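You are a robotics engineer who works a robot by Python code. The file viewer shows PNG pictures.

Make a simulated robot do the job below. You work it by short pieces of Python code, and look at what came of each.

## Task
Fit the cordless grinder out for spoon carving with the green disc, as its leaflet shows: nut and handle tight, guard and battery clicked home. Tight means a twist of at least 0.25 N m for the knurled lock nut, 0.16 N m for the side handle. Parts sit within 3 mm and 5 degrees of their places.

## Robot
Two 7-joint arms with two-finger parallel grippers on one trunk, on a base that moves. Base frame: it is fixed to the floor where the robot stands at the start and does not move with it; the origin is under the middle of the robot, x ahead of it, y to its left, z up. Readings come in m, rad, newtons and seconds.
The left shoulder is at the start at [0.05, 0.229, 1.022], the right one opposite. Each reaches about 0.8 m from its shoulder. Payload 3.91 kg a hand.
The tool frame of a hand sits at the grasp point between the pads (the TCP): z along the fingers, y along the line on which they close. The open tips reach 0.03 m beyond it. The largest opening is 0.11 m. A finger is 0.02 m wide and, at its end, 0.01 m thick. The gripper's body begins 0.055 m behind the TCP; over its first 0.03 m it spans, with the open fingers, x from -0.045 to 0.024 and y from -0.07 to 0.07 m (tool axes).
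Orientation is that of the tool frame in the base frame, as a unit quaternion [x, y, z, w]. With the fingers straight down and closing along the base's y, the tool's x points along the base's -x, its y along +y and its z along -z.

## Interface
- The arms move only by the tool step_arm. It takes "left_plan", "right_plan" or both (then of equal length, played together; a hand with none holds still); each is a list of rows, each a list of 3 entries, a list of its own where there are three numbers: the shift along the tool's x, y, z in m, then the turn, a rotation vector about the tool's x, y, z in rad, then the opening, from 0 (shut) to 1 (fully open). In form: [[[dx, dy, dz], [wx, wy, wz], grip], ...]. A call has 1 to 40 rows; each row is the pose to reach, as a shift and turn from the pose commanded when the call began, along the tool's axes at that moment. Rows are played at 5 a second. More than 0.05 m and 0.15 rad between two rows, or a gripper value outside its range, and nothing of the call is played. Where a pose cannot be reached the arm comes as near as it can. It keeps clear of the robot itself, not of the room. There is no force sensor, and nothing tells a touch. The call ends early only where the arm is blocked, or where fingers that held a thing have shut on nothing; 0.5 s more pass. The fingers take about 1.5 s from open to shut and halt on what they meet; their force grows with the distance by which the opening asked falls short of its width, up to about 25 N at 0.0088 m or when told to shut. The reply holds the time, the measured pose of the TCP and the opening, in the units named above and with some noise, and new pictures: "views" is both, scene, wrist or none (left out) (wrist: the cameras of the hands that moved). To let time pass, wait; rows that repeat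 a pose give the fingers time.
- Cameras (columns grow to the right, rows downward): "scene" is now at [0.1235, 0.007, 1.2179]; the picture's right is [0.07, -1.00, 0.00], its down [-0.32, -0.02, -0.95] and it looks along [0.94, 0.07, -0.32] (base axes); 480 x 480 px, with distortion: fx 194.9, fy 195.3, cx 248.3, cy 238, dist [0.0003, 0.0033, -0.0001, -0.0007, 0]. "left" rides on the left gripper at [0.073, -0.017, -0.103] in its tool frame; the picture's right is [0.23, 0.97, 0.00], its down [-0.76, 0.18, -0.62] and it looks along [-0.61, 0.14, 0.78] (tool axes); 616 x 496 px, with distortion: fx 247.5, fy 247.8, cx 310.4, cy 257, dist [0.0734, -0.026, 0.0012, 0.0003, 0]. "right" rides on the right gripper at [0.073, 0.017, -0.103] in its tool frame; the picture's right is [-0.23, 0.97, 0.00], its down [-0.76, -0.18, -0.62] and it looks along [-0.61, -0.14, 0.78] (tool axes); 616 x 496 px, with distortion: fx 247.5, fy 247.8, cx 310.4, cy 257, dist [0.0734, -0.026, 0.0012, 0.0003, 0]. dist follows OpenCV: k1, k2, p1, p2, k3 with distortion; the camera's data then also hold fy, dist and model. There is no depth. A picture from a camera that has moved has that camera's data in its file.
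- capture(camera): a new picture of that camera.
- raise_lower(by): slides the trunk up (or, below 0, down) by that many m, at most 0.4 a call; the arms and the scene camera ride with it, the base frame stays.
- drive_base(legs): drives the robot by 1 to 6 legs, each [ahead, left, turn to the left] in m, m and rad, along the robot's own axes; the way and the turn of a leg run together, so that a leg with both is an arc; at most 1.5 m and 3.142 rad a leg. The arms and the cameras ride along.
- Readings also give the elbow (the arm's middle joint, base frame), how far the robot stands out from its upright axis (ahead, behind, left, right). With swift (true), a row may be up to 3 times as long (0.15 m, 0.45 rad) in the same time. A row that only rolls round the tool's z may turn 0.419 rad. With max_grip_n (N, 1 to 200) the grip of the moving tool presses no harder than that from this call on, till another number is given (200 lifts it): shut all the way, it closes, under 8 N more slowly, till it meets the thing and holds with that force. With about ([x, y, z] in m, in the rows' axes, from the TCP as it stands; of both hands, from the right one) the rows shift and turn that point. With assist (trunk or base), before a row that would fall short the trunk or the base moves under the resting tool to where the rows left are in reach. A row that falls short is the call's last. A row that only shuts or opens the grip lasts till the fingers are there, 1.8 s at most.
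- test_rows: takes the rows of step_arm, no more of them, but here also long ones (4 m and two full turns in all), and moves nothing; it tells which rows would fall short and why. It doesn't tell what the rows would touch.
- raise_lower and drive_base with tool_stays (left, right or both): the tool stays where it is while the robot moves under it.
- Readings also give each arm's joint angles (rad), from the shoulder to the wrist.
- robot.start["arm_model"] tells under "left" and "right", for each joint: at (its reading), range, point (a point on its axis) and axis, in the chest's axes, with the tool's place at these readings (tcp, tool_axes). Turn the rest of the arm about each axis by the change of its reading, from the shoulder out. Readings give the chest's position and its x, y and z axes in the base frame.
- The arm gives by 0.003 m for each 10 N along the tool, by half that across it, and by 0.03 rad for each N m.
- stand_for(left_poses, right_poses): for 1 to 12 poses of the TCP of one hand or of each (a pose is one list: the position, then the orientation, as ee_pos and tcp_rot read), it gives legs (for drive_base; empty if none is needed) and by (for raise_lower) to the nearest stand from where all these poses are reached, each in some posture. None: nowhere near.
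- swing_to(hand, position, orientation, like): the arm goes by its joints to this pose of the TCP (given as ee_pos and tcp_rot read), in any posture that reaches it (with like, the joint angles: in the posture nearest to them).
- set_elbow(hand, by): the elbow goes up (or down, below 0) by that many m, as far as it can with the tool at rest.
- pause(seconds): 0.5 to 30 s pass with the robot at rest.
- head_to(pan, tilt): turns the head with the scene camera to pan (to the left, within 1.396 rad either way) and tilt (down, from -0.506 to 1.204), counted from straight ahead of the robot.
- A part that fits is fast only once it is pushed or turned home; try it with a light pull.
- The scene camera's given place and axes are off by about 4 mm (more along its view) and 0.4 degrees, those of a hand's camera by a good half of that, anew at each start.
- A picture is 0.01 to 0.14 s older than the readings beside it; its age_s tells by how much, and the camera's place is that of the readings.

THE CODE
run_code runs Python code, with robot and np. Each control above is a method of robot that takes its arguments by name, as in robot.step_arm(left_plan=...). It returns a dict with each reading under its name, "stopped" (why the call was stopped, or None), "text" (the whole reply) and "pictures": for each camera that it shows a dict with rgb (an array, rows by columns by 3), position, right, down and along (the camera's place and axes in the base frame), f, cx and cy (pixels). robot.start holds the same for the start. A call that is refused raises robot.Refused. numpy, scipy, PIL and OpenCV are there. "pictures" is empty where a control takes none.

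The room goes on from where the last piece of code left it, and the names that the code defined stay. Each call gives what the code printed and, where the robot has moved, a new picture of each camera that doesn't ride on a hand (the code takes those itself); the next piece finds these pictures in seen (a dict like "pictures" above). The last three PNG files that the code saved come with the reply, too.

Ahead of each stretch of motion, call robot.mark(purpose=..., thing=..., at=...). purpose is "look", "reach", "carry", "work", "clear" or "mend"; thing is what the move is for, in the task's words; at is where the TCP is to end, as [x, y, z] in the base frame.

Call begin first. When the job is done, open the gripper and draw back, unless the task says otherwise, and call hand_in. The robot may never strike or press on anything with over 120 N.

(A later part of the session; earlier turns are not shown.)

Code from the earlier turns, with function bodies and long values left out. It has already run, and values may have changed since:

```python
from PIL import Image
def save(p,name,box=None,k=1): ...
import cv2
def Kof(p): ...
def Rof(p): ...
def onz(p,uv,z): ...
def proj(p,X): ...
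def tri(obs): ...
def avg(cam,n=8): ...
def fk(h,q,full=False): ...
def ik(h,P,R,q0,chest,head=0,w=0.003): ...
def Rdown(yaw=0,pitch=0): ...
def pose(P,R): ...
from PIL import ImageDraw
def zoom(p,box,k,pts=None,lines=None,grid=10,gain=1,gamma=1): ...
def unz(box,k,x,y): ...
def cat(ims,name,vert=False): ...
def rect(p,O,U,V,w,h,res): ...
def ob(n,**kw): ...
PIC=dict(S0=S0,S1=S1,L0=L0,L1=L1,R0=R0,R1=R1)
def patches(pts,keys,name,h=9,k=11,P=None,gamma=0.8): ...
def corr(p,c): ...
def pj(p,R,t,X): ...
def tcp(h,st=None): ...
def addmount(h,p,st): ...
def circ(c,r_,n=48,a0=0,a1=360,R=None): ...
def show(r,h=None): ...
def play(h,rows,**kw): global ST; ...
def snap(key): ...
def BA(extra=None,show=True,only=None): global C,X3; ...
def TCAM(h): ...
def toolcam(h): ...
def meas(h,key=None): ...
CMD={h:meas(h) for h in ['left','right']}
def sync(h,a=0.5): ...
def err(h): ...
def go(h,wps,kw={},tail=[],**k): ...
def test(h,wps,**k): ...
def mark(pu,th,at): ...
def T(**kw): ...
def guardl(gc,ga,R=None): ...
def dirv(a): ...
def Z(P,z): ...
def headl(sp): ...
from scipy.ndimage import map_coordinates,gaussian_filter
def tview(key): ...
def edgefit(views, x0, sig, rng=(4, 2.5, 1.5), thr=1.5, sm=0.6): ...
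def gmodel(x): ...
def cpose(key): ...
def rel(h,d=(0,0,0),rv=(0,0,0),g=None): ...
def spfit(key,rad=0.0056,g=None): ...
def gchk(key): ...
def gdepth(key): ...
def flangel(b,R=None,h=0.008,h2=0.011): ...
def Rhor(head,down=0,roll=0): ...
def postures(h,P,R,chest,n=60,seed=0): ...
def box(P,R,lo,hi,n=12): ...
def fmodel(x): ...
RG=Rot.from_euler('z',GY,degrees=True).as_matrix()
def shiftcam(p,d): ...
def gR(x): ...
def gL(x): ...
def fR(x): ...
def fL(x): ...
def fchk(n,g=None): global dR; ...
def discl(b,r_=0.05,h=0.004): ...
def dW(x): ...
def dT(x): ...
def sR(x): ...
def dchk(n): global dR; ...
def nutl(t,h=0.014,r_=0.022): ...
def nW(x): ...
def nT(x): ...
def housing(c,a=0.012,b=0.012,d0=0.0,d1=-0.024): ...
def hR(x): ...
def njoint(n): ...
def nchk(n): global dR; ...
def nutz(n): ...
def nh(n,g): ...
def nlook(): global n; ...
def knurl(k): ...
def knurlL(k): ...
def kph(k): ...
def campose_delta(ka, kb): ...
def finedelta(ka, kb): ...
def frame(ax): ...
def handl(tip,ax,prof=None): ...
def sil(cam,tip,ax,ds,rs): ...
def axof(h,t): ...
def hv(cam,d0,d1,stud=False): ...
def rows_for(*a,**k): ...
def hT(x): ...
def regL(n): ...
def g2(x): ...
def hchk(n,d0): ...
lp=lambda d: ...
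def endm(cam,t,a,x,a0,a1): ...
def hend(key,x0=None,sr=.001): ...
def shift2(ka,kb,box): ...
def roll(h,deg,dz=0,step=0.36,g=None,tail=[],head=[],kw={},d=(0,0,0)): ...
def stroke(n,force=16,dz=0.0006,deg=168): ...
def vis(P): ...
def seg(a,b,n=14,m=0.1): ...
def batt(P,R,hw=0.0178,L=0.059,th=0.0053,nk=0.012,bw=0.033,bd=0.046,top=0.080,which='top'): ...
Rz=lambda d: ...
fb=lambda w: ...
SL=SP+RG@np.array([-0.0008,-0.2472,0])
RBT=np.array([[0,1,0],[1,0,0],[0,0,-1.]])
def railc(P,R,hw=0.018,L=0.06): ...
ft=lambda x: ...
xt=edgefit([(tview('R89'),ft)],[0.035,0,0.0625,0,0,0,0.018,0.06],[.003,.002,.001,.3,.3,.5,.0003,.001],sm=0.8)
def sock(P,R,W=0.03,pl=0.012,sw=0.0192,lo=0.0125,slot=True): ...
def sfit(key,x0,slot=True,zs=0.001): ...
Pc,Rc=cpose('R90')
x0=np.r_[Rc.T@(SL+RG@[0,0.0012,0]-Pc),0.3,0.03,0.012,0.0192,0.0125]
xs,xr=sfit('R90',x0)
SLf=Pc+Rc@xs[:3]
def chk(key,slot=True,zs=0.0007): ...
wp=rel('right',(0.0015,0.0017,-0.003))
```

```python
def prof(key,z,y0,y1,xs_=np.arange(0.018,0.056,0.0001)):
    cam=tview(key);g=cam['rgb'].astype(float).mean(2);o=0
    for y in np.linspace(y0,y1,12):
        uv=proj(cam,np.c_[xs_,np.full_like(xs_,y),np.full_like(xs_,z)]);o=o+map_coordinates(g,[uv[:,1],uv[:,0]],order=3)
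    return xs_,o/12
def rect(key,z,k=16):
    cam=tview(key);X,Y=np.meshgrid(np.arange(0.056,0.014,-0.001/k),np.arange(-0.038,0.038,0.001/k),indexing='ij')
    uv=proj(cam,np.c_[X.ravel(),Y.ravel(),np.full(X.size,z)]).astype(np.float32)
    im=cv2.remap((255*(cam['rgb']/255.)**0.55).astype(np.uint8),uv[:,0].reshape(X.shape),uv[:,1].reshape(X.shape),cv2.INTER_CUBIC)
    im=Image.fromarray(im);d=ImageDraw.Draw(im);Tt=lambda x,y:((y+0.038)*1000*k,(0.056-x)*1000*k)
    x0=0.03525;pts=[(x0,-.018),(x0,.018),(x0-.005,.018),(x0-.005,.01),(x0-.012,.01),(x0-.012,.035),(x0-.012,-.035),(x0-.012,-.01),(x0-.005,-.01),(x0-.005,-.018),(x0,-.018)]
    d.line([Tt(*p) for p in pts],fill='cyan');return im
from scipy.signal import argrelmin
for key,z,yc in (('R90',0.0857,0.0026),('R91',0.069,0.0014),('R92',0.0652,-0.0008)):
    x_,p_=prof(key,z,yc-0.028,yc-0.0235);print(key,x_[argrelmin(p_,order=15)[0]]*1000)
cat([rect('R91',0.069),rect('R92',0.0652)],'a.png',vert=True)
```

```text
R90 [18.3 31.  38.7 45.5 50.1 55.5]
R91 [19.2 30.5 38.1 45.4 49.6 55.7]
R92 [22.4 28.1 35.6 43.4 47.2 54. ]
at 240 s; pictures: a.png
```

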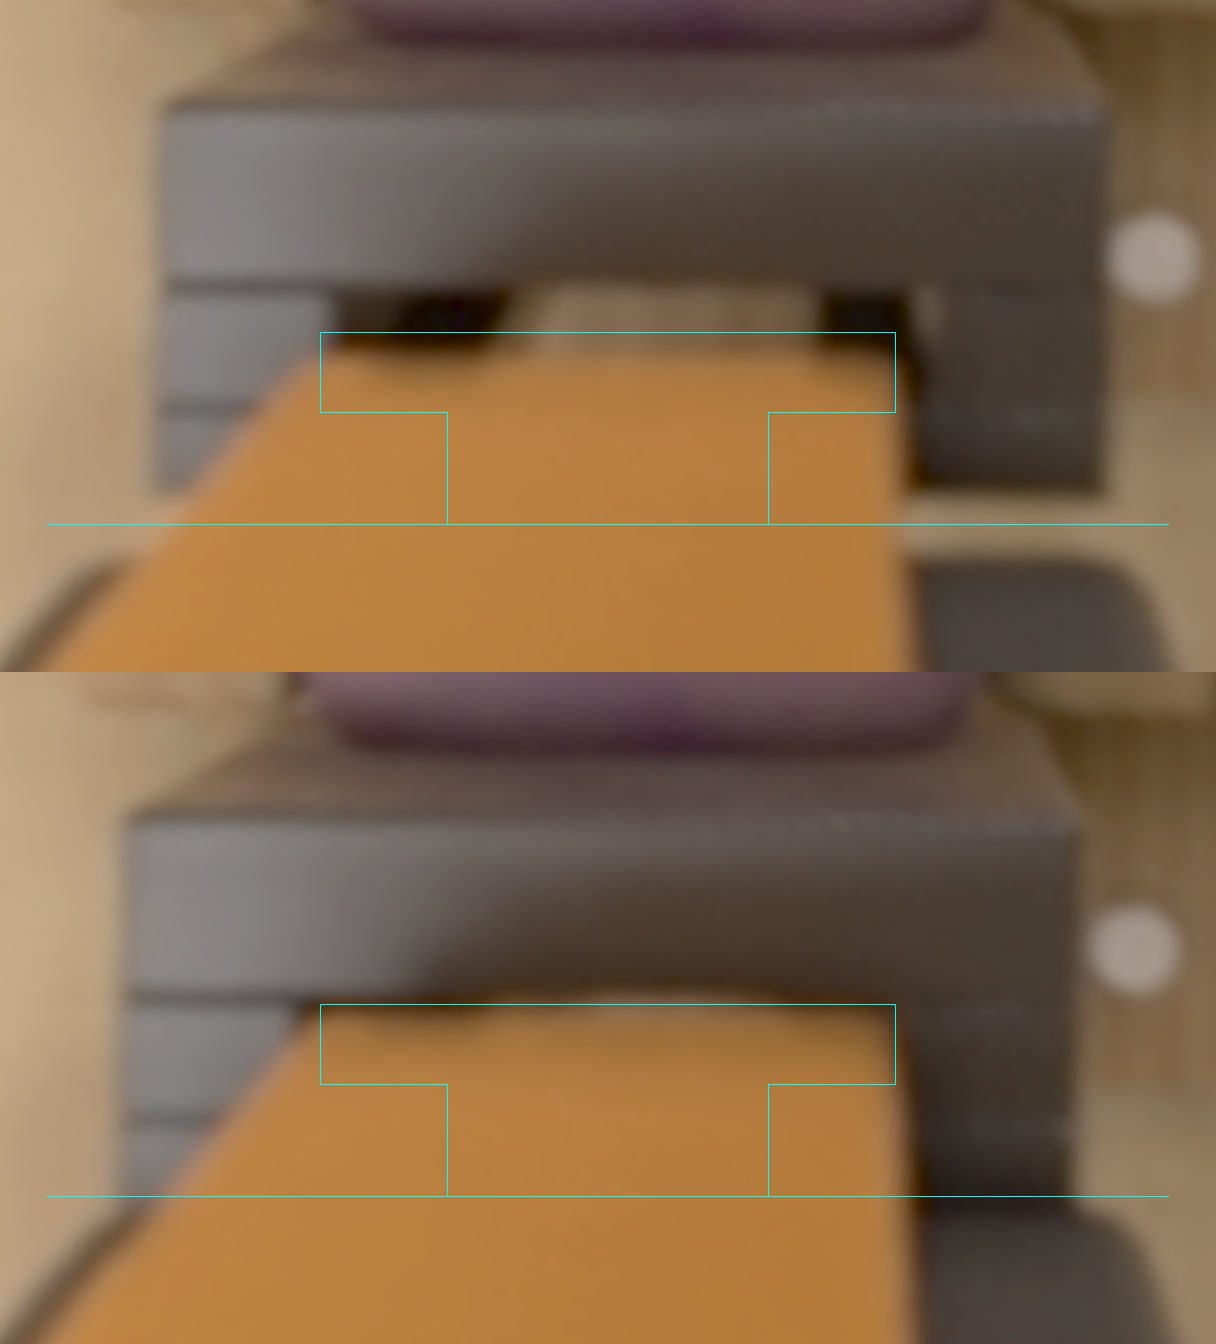

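```python
w1=rel('right',(-0.0008,-0.0009,-0.0012));w2=rel('right',(-0.0008,-0.0009,-0.007))
mark('work','battery',w2[0])
r=go('right',[w1,w2],v=0.003,rnd=0)
snap('R93');print(cpose('R93'))
Pk,Rk=cpose('R93');z_=(Rk.T@(SLf-Pk))[2];print(z_)
x_,p_=prof('R93',z_,-0.029,-0.026);print(x_[argrelmin(p_,order=15)[0]]*1000)
print(shift2('R92','R93',(262,165,335,215)))
rect('R93',z_).save('a.png')
zoom(tview('R93'),(225,85,385,220),7,gamma=0.6).save('b.png')
```

```text
stopped: None t 240.8 chest [0.3593, 0.1283, 1.1722]
right [ 0.8503 -0.0623  1.0248] ypr [-92.92   0.09   0.24] open 0.0701 q [1.808, 0.691, -1.765, 1.635, -1.395, 1.517, -0.611] elb [0.6489, -0.2872, 1.2275]
  meas-cmd mm [-2.9  2.2  1.2] mrad [ 0.8 -4.5  2.5]
(array([ 0.8506, -0.062 ,  1.0254]), array([[ 0.0506,  0.9987,  0.0047],
       [ 0.9987, -0.0506,  0.0004],
       [ 0.0006,  0.0047, -1.    ]]))
0.05850073780746989
[25.1 28.3 36.  47.4 54.6]
[ 0.114  -0.0366]
at 241 s; pictures: scene, a.png, b.png
```

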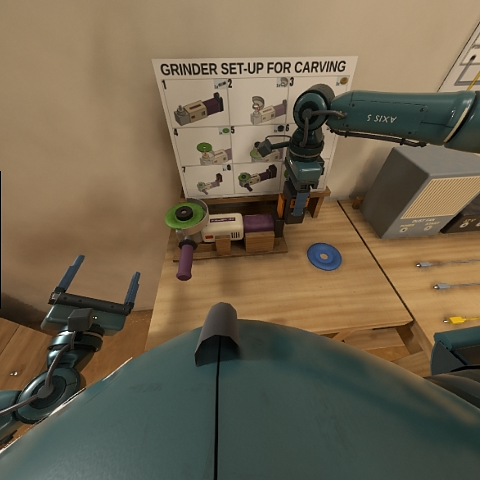

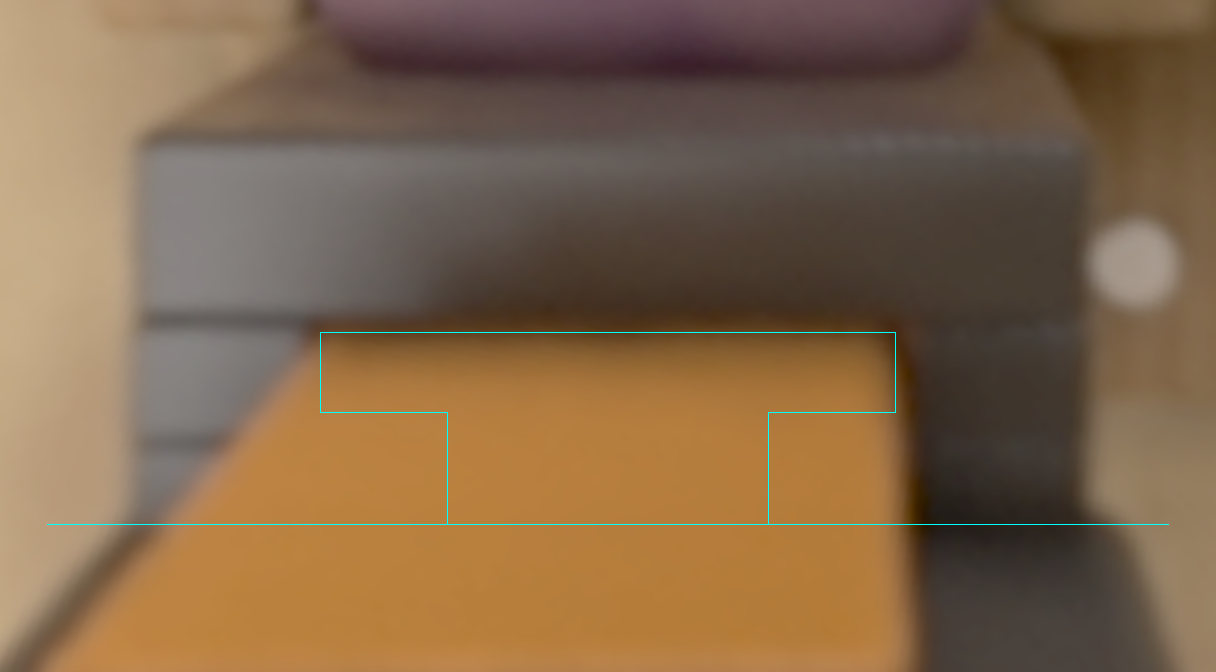

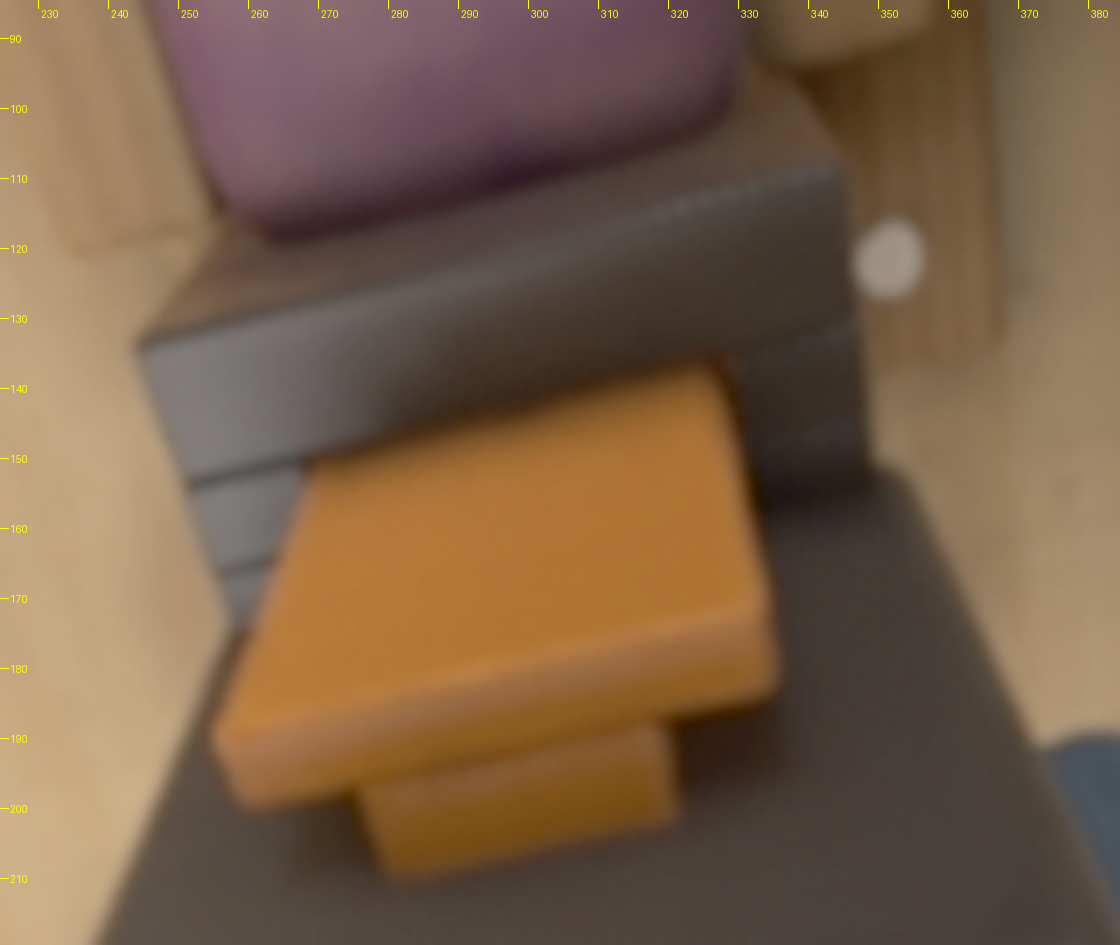

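```python
w2=rel('right',(0,-0.0004,-0.051))
mark('work','battery',w2[0])
r=go('right',[w2],v=0.01,vend=0.005)
def look(key,prev):
    snap(key);Pk,Rk=cpose(key);z_=(Rk.T@(SLf-Pk))[2];print('tcp',Pk,'cmd',CMD['right'][0],'depth in mm',(0.0627-z_)*1000)
    print('battery in hand',shift2('R93',key,(240,225,380,275)),'grinder',shift2(prev,key,(220,60,370,150)) if prev else '')
    zoom(tview(key),(190,100,420,300),5,gamma=0.6).save('b.png')
look('R94',None)
```

```text
stopped: None t 242.7 chest [0.3592, 0.1284, 1.1721]
right [ 0.8516 -0.0621  0.9741] ypr [-92.92  -0.08  -0.08] open 0.0701 q [1.717, 0.688, -1.798, 1.639, -1.468, 1.429, -0.604] elb [0.6554, -0.2858, 1.2064]
  meas-cmd mm [-2.7  2.3  1.6] mrad [-0.6  1.1  3.9]
tcp [ 0.8498 -0.0627  0.9747] cmd [ 0.8533 -0.0647  0.9729] depth in mm 54.89472878708431
battery in hand [-19.0725   4.3115] grinder
at 243 s; pictures: scene, b.png
```

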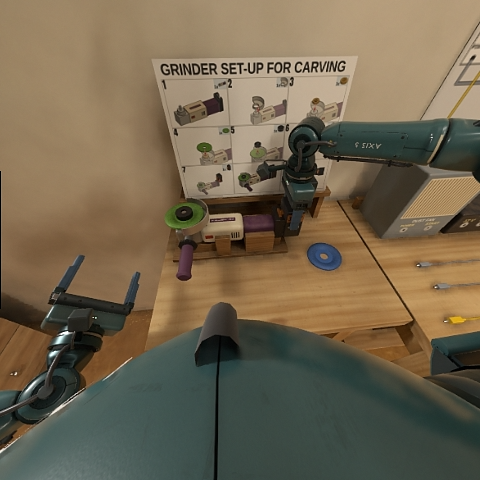

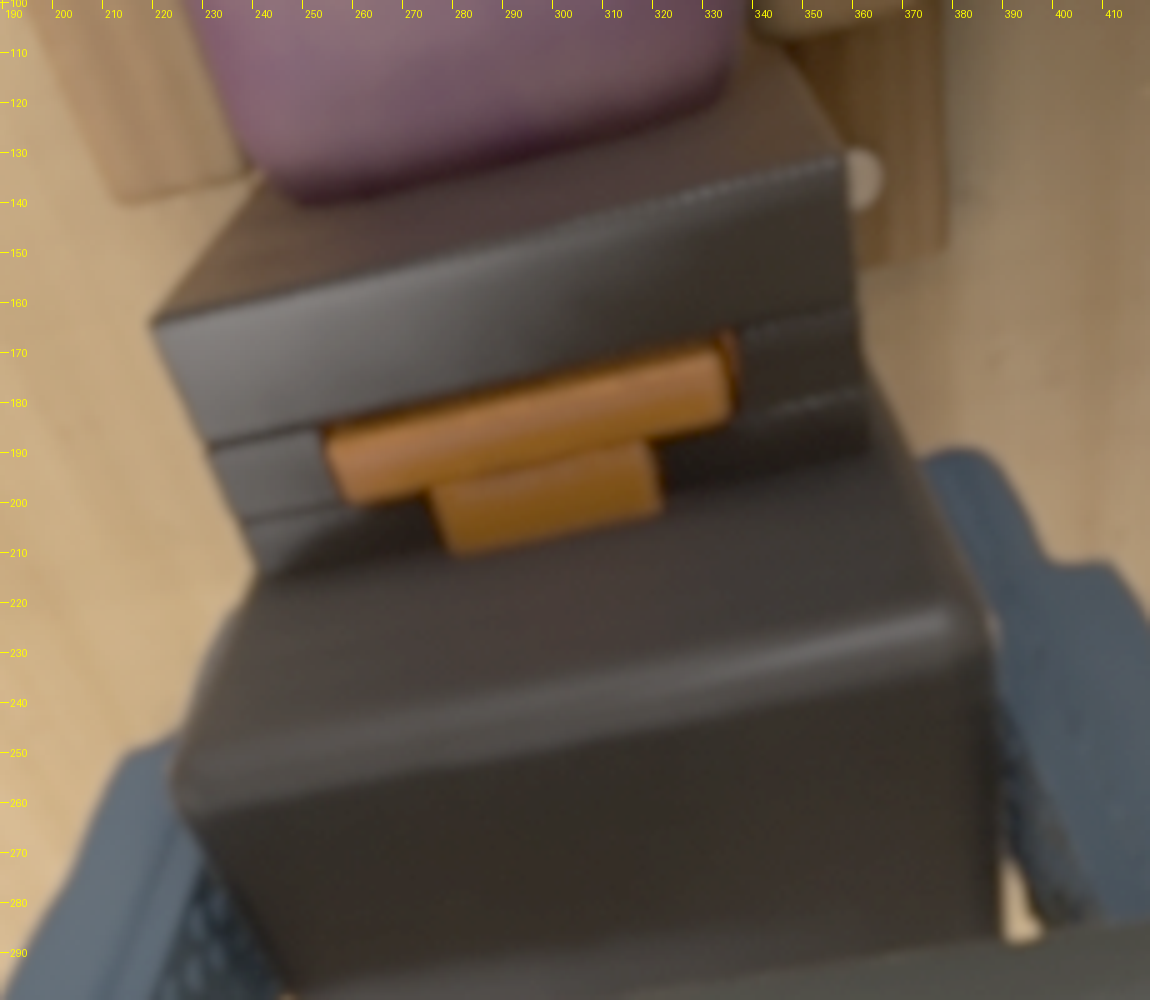

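```python
def look(key,prev):
    snap(key);Pk,Rk=cpose(key);z_=(Rk.T@(SLf-Pk))[2];print('tcp',Pk,'cmd',CMD['right'][0],'depth in mm',(0.0627-z_)*1000)
    print('battery in hand',shift2('R94',key,(360,210,395,245)),shift2('R94',key,(216,238,250,275)),'socket',shift2(prev,key,(212,150,250,200)))
    cat([zoom(tview(k),(205,115,405,285),4,gamma=0.6) for k in (prev,key)],'b.png')
w2=rel('right',(0,0,-0.009))
mark('work','battery',w2[0])
r=go('right',[w2],v=0.004,vend=0.003)
look('R95','R94')
```

```text
stopped: None t 243.8 chest [0.3588, 0.1277, 1.1726]
right [ 0.8521 -0.0629  0.972 ] ypr [-92.84   0.09   0.24] open 0.0701 q [1.709, 0.688, -1.799, 1.635, -1.473, 1.422, -0.604] elb [0.6538, -0.2872, 1.2]
  meas-cmd mm [-1.6  1.9  8.2] mrad [ 1.  -3.2  3.8]
tcp [ 0.8512 -0.0628  0.9722] cmd [ 0.8533 -0.0647  0.9639] depth in mm 57.36087426152323
battery in hand [0.0147 0.0056] [-0.0092  0.0208] socket [-1.9598  2.2106]
at 244 s; pictures: scene, b.png
```

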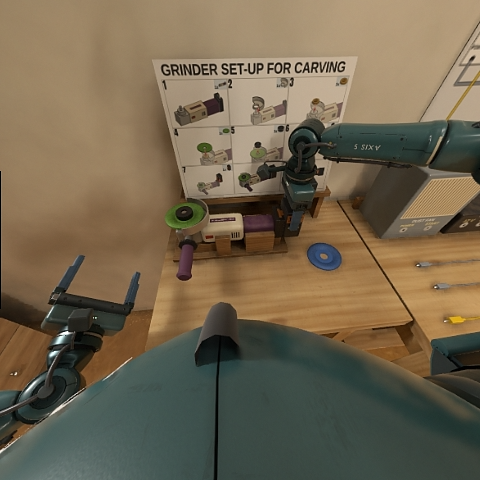

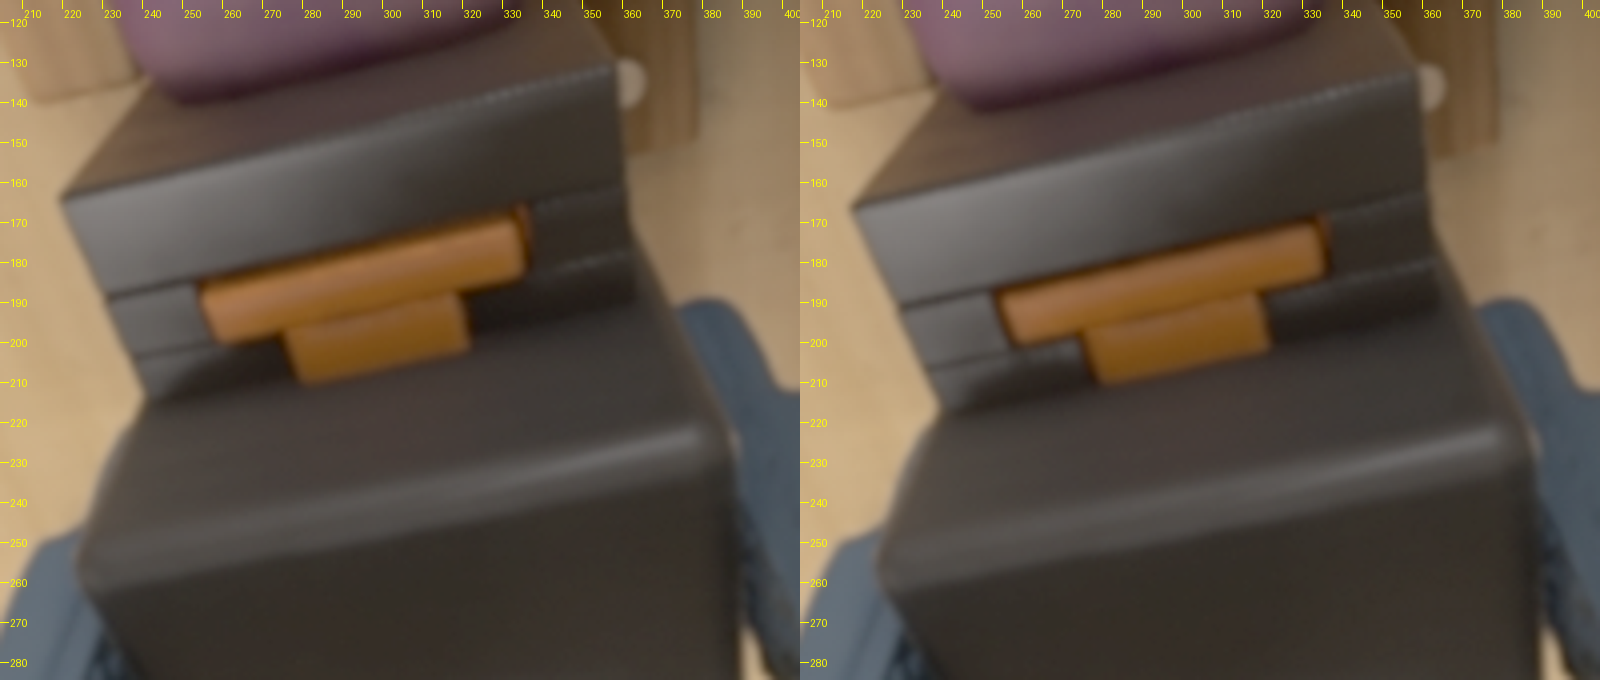

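```python
w2=rel('right',(0,0,-0.004))
mark('work','battery',w2[0])
r=go('right',[w2],v=0.003,vend=0.003)
look('R96','R95')
```

```text
stopped: None t 244.7 chest [0.3583, 0.1284, 1.1727]
right [ 0.8515 -0.0623  0.9703] ypr [-92.75  -0.08   0.08] open 0.0701 q [1.705, 0.686, -1.798, 1.632, -1.475, 1.422, -0.607] elb [0.6541, -0.2862, 1.2014]
  meas-cmd mm [-2.3  2.6 11.2] mrad [-1.  -1.7  5.6]
tcp [ 0.8505 -0.0619  0.9718] cmd [ 0.8533 -0.0647  0.9599] depth in mm 57.82028477489631
battery in hand [ 0.0754 -0.0309] [ 0.0862 -0.0345] socket [0.8512 1.4511]
at 245 s; pictures: scene, b.png
```

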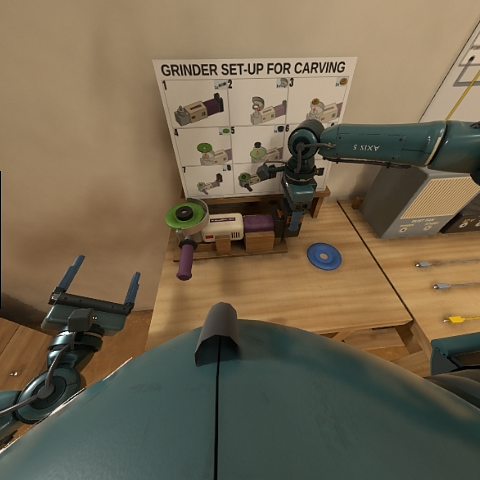

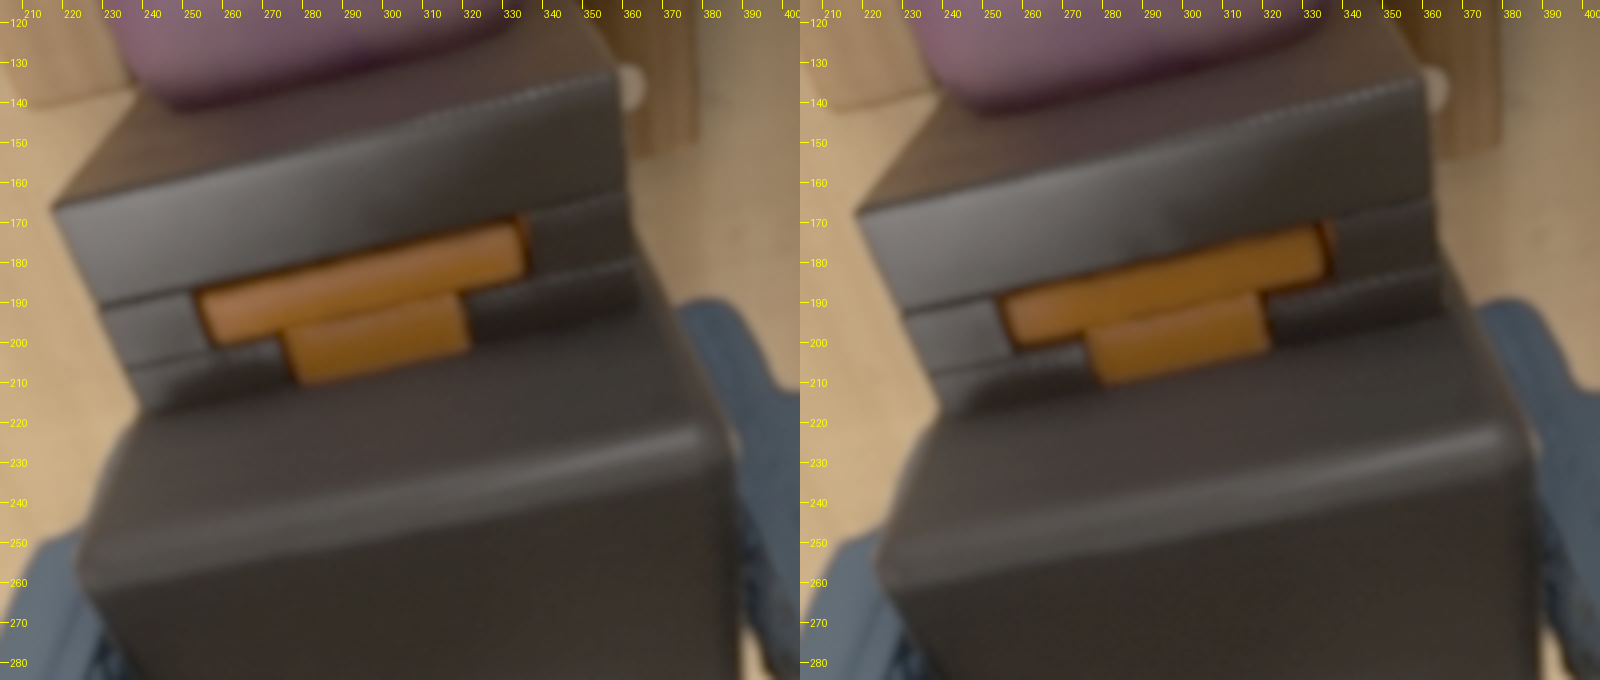

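```python
def sock2(P,R,W=0.03,pl=0.012):
    return [P+s@R.T for s in [seg((-W,pl,0),(0,pl,0),14,.08),seg((-W,pl,0),(-W,-0.012,0),14),seg((W,pl,0),(W,0,0),10)]]
for key,z0 in (('R90',0.0857),('R91',0.069),('R92',0.0652),('R93',0.0585),('R94',0.0078),('R95',0.0053),('R96',0.0045)):
    f2=lambda x:sock2(x[:3],Rz(x[3])@RBT)
    x2=edgefit([(tview(key),f2)],[0.036 if z0<0.066 else 0.038,0.0 if z0<0.066 else 0.002,z0,0],[.003,.003,.004,.5],sm=0.8,rng=(3,2,1.2))
    print(key,'socket top z',cpose(key)[0][2]-x2[2])
def rtop(P,R):
    hw,th,nk=0.018,0.005,0.012
    return [P+s@R.T for s in [seg((-hw,0,0),(hw,0,0)),seg((-hw,0,0),(-hw,-th,0),5,.25),seg((hw,0,0),(hw,-th,0),5,.25),seg((-0.01,-nk,0),(0.01,-nk,0),8,.15),seg((-.01,-th,0),(-.01,-nk,0),5,.25),seg((.01,-th,0),(.01,-nk,0),5,.25)]]
for key in ('R89','R94','R95','R96'):
    edgefit([(tview(key),lambda x:rtop(x[:3],Rz(x[3])@RBT))],[0.0345,0,0.0027,0],[.003,.003,.004,.5],sm=0.8,rng=(3,2,1.2))
snap('S96')
cat([zoom(tview(k),(240,160,345,220),12,gamma=0.6) for k in ('R95','R96')],'a.png',vert=True)
zoom(C['S96'],(260,185,315,250),16,gamma=0.6).save('b.png')
```

```text
fit [ 0.0375  0.0027  0.0855 -0.1464] sd [0.0002 0.0001 0.0005 0.3781] n 38 of 38 med 0.11
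R90 socket top z 0.967067840302736
fit [ 0.0369  0.0015  0.0692 -0.1145] sd [0.0001 0.0001 0.0004 0.3525] n 38 of 38 med 0.1
R91 socket top z 0.9664727360178023
fit [ 0.0347 -0.0004  0.064  -0.0177] sd [0.0002 0.0002 0.0007 0.3507] n 37 of 38 med 0.18
R92 socket top z 0.9681782488364232
fit [ 0.0349  0.0002  0.0582 -0.0598] sd [0.0001 0.0001 0.0004 0.3397] n 38 of 38 med 0.1
R93 socket top z 0.9671809301801081
fit [ 0.0357 -0.0002  0.0076  0.3232] sd [0.0003 0.0001 0.0002 0.5073] n 27 of 38 med 0.14
R94 socket top z 0.967134570635349
fit [ 0.0357 -0.0004  0.005   0.3747] sd [0.0002 0.0001 0.0002 0.4736] n 32 of 38 med 0.1
R95 socket top z 0.967212626356832
fit [0.0356 0.0001 0.0041 0.3837] sd [0.0003 0.0001 0.0002 0.531 ] n 25 of 38 med 0.1
R96 socket top z 0.9677267929446173
fit [ 0.034  -0.0001  0.0041 -0.1864] sd [0.0002 0.0001 0.0005 0.3384] n 42 of 42 med 0.21
fit [ 0.0333 -0.0003  0.0053  0.2846] sd [0.0002 0.0001 0.0005 0.5985] n 31 of 42 med 0.19
fit [ 0.0344 -0.0004  0.0053 -0.2904] sd [0.0002 0.0001 0.0005 0.3521] n 34 of 42 med 0.14
fit [ 0.0338 -0.0004  0.0058 -0.3089] sd [0.0002 0.0001 0.0005 0.3758] n 36 of 42 med 0.2
at 245 s; pictures: a.png, b.png
```

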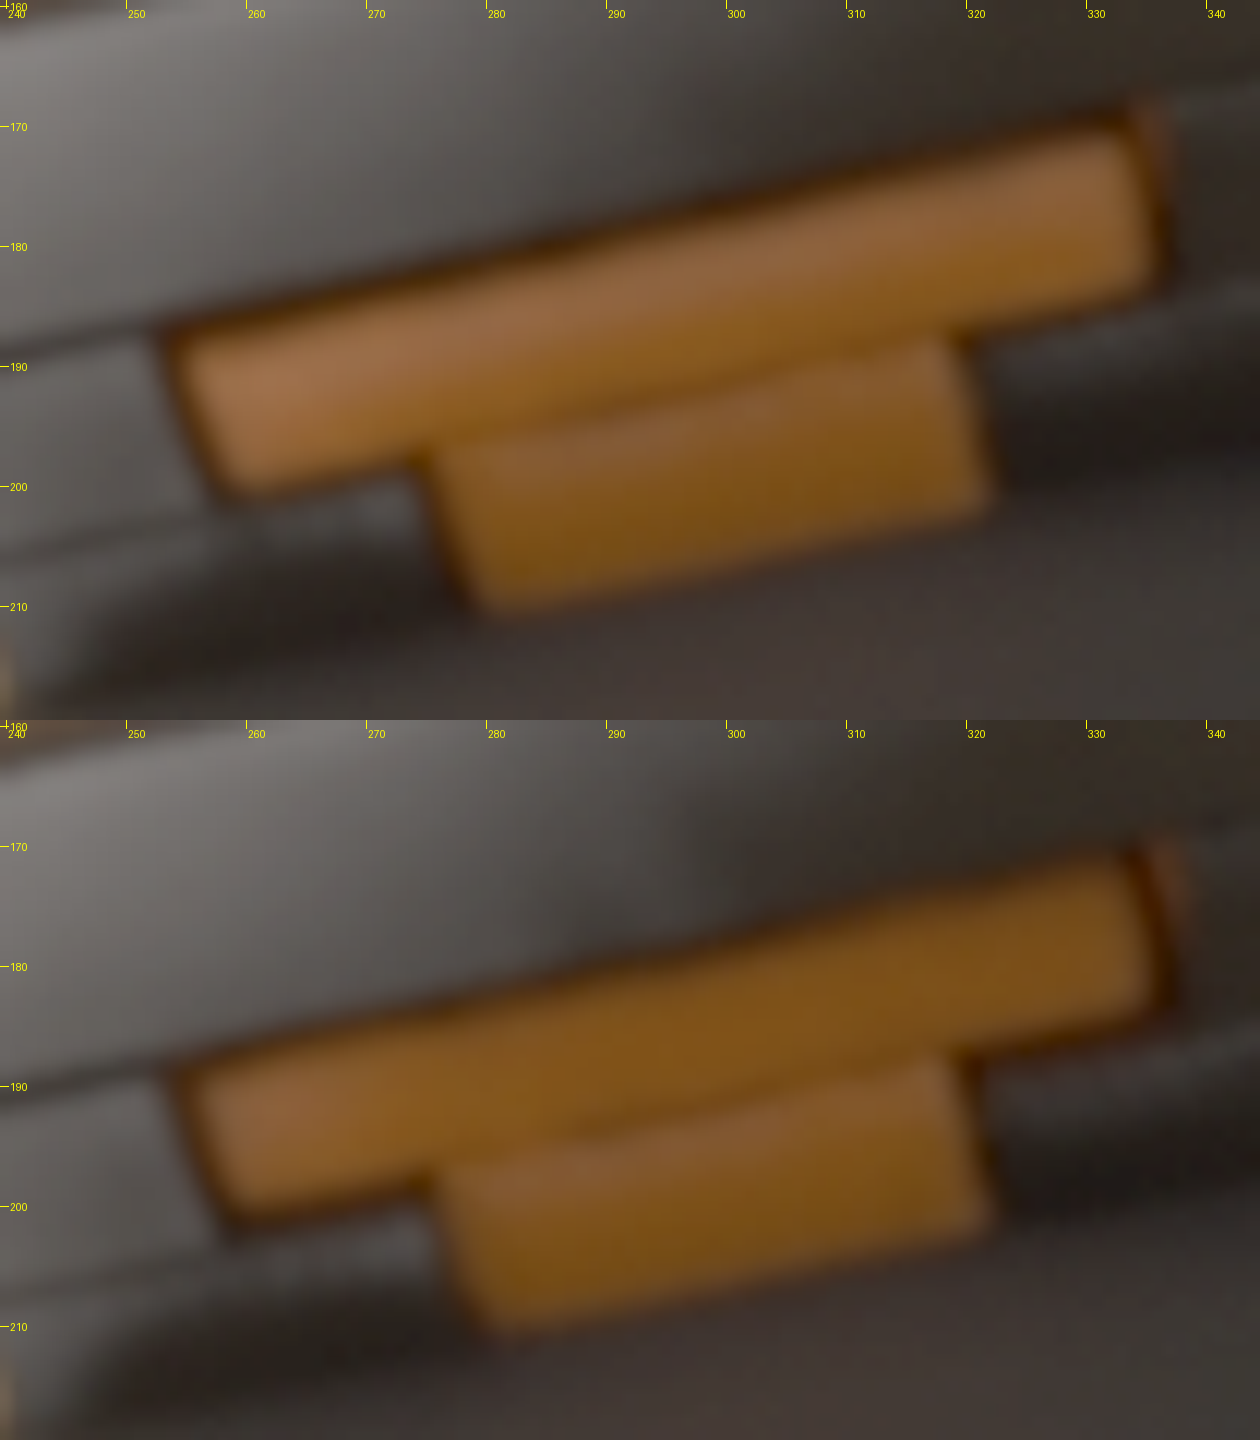

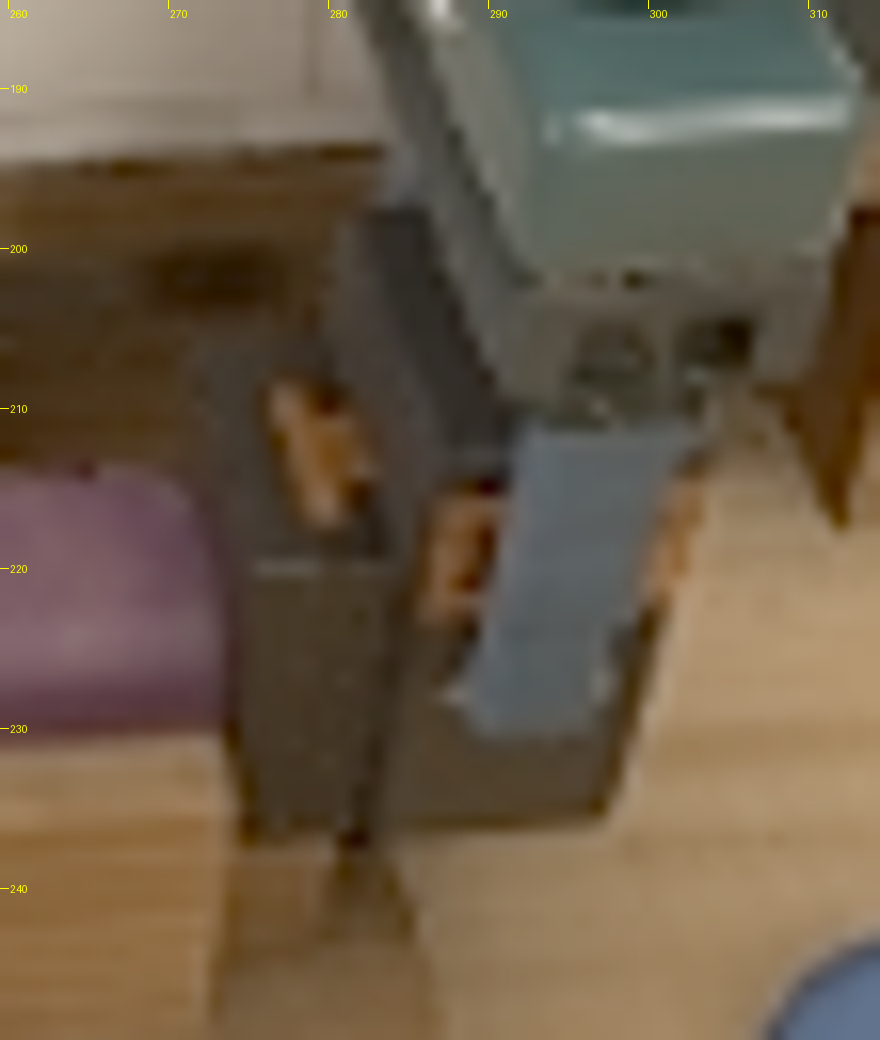

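```python
w2=(Z(CMD['right'][0],0.9727),None,None)
mark('work','battery',w2[0])
r=go('right',[w2],v=0.005,vend=0.002)
look('R97','R96')
x2=edgefit([(tview('R97'),f2)],[0.036,0,0.0045,0],[.003,.003,.004,.5],sm=0.8,rng=(3,2,1.2))
```

```text
stopped: None t 246.1 chest [0.3603, 0.1285, 1.1715]
right [ 0.852  -0.0628  0.9704] ypr [-92.59  -0.16   0.  ] open 0.0701 q [1.73, 0.686, -1.822, 1.639, -1.459, 1.41, -0.607] elb [0.6519, -0.2843, 1.2033]
  meas-cmd mm [-1.9  2.1 -1.6] mrad [-1.5 -0.6  8.7]
tcp [ 0.8509 -0.0623  0.9718] cmd [ 0.8533 -0.0647  0.9727] depth in mm 57.818524812041844
battery in hand [ 0.0607 -0.0101] [0.0077 0.0007] socket [ 0.0826 -0.1888]
fit [0.0357 0.0001 0.0041 0.3228] sd [0.0003 0.0001 0.0002 0.5076] n 25 of 38 med 0.12
at 246 s; pictures: scene, b.png
```

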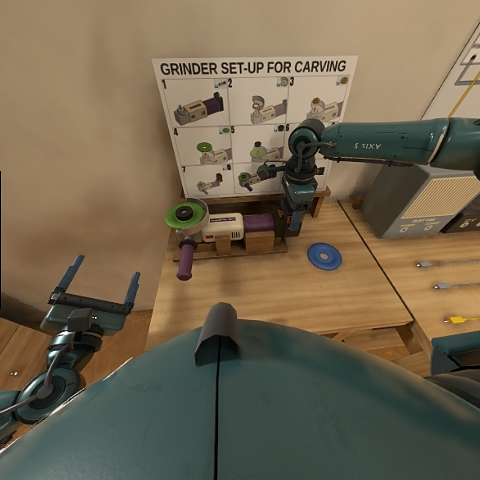

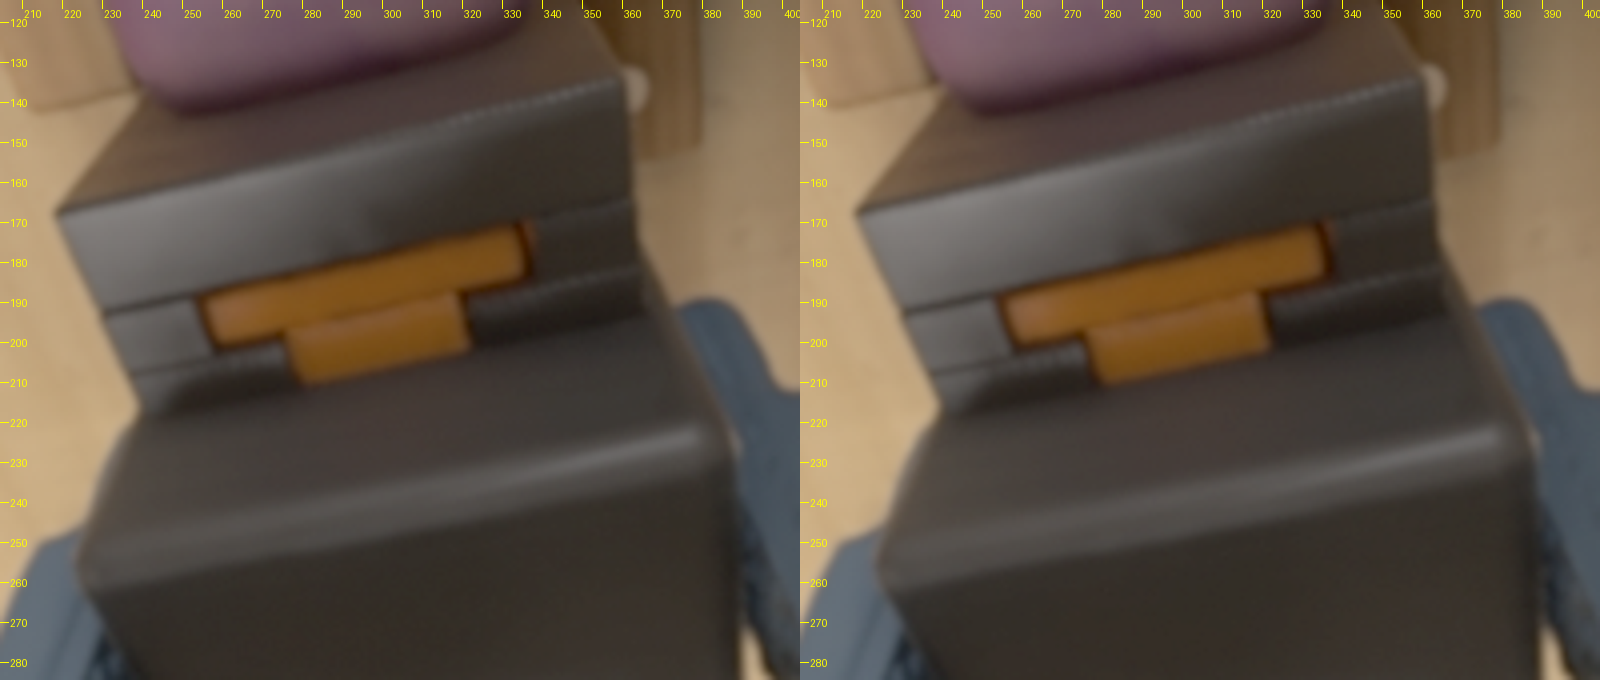

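```python
Pe=np.array([0.73,-0.20,1.09])
wps=[(Z(CMD['right'][0],1.055)+[-0.002,-0.002,0],None,0.82),(Pe,None,1.0)]
test('right',wps)
mark('clear','battery',Pe)
r=go('right',[],tail=[0.8])
r=go('right',wps,v=0.035)
snap('S98');snap('R98');snap('L98')
zoom(C['S98'],(150,150,350,300),6.5,gamma=0.8).save('a.png')
cat([Image.fromarray(PIC['L98']['rgb']),Image.fromarray(PIC['R98']['rgb'])],'b.png')
zoom(C['S98'],(150,50,360,205),6.5).save('c.png')
```

```text
10 rows: every row is in reach
stopped: None t 247.1 chest [0.3605, 0.1285, 1.1715]
right [ 0.8517 -0.0637  0.9759] ypr [-93.16  -0.08   0.08] open 0.088 q [1.735, 0.688, -1.819, 1.637, -1.454, 1.419, -0.604] elb [0.6534, -0.2866, 1.2075]
  meas-cmd mm [-1.5  1.3  2.8] mrad [-1.  -1.3 -1.4]
stopped: None t 249.4 chest [0.3604, 0.1285, 1.172]
right [ 0.7267 -0.1971  1.0911] ypr [-92.92   0.17   0.16] open 0.1099 q [2.016, 1.265, -1.707, 2.047, -1.319, 1.761, -0.733] elb [0.5037, -0.3924, 1.217]
  meas-cmd mm [-2.7  2.6  1.4] mrad [ 2.8 -4.   2.3]
at 249 s; pictures: scene, a.png, b.png, c.png
```

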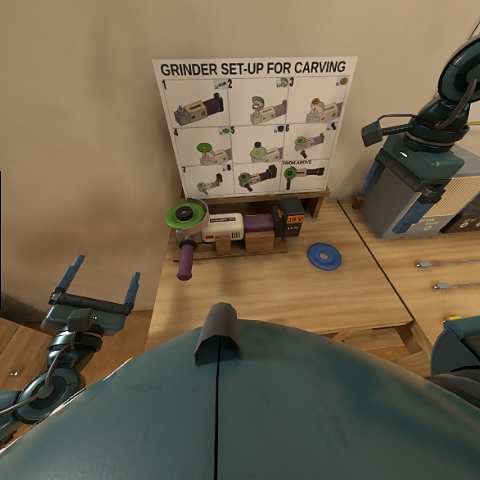

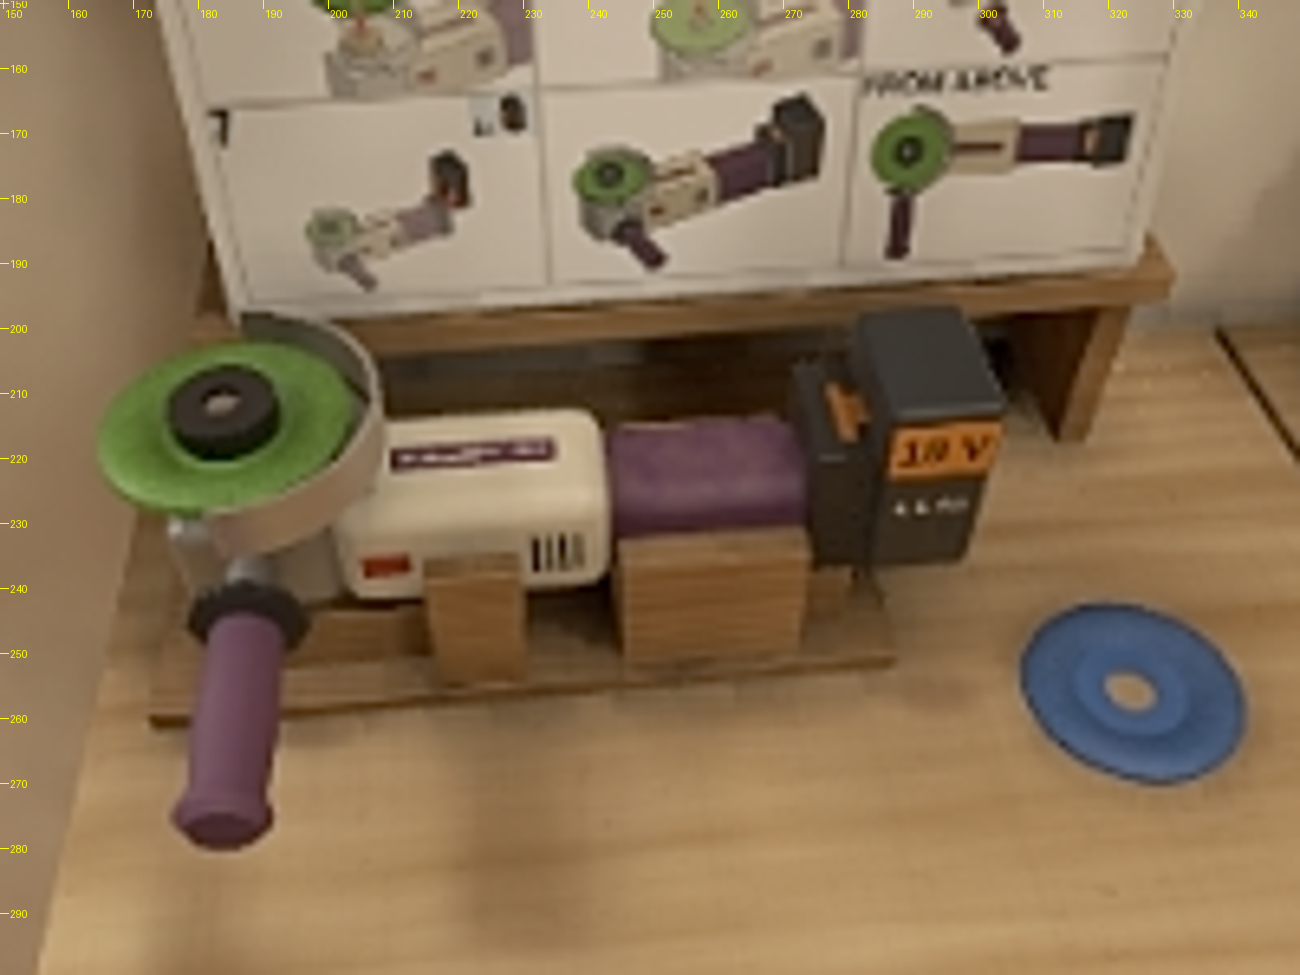

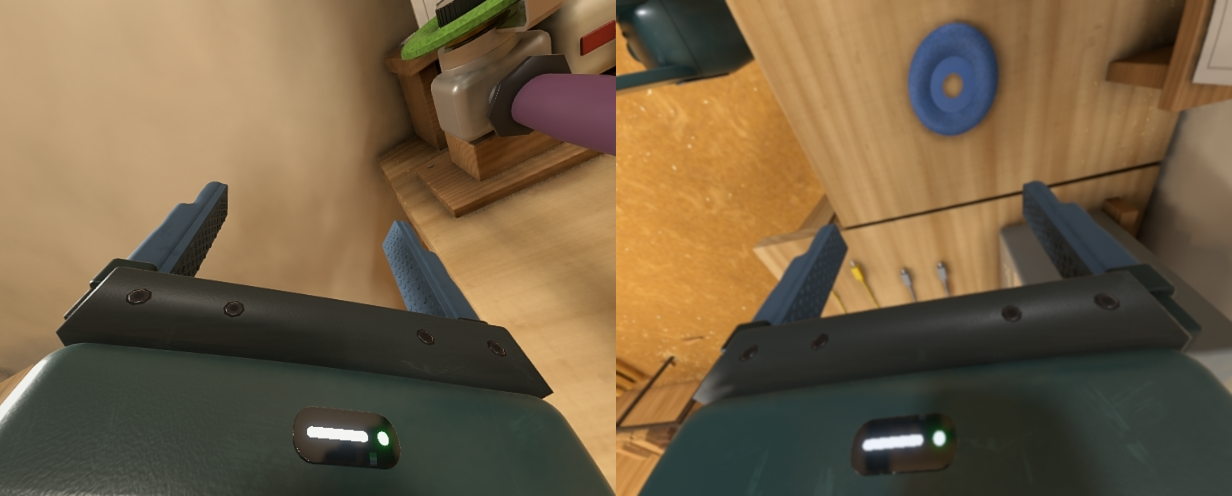

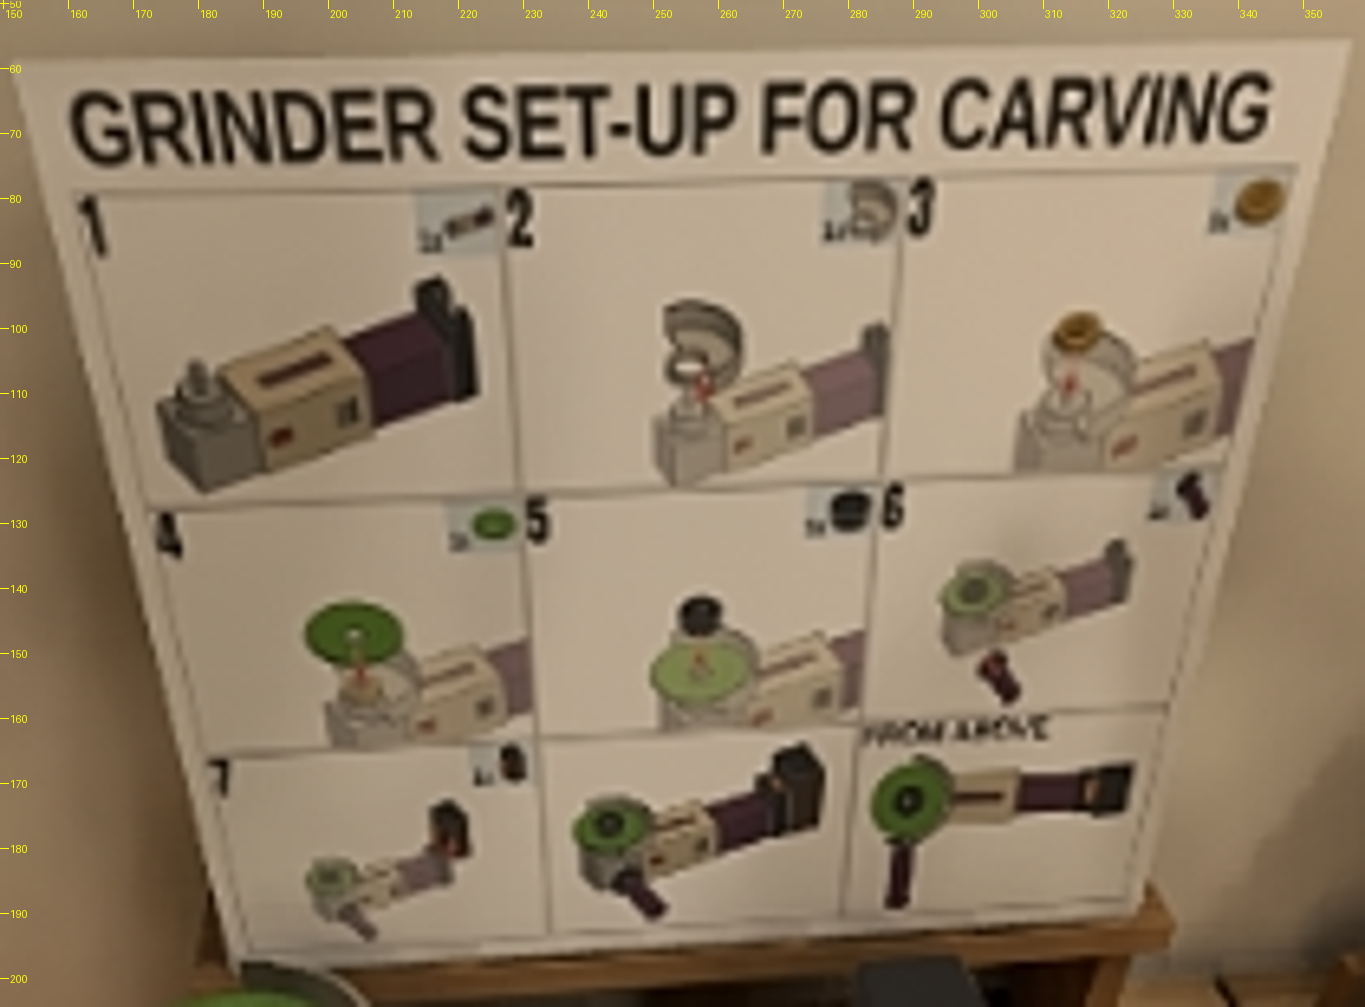

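```python
print('blue now',onz(C['S98'],(323.5,256),0.8503),'at start',X3['blue'])
print('grinder+cradle',shift2('S2','S98',(210,212,270,250)),'leaflet',shift2('S2','S98',(200,70,280,160)),'head parts since handle',shift2('S87','S98',(163,195,210,282)))
cat([Image.fromarray(PIC[k]['rgb']).resize((800,800),Image.BICUBIC) for k in ('S2','S98')],'a.png')
```

```text
blue now [ 0.7701 -0.1588  0.8503] at start [ 0.7715 -0.1596  0.8503]
grinder+cradle [-0.189  -0.1735] leaflet [0.012  0.1839] head parts since handle [ 0.1916 -0.0209]
at 249 s; pictures: a.png
```

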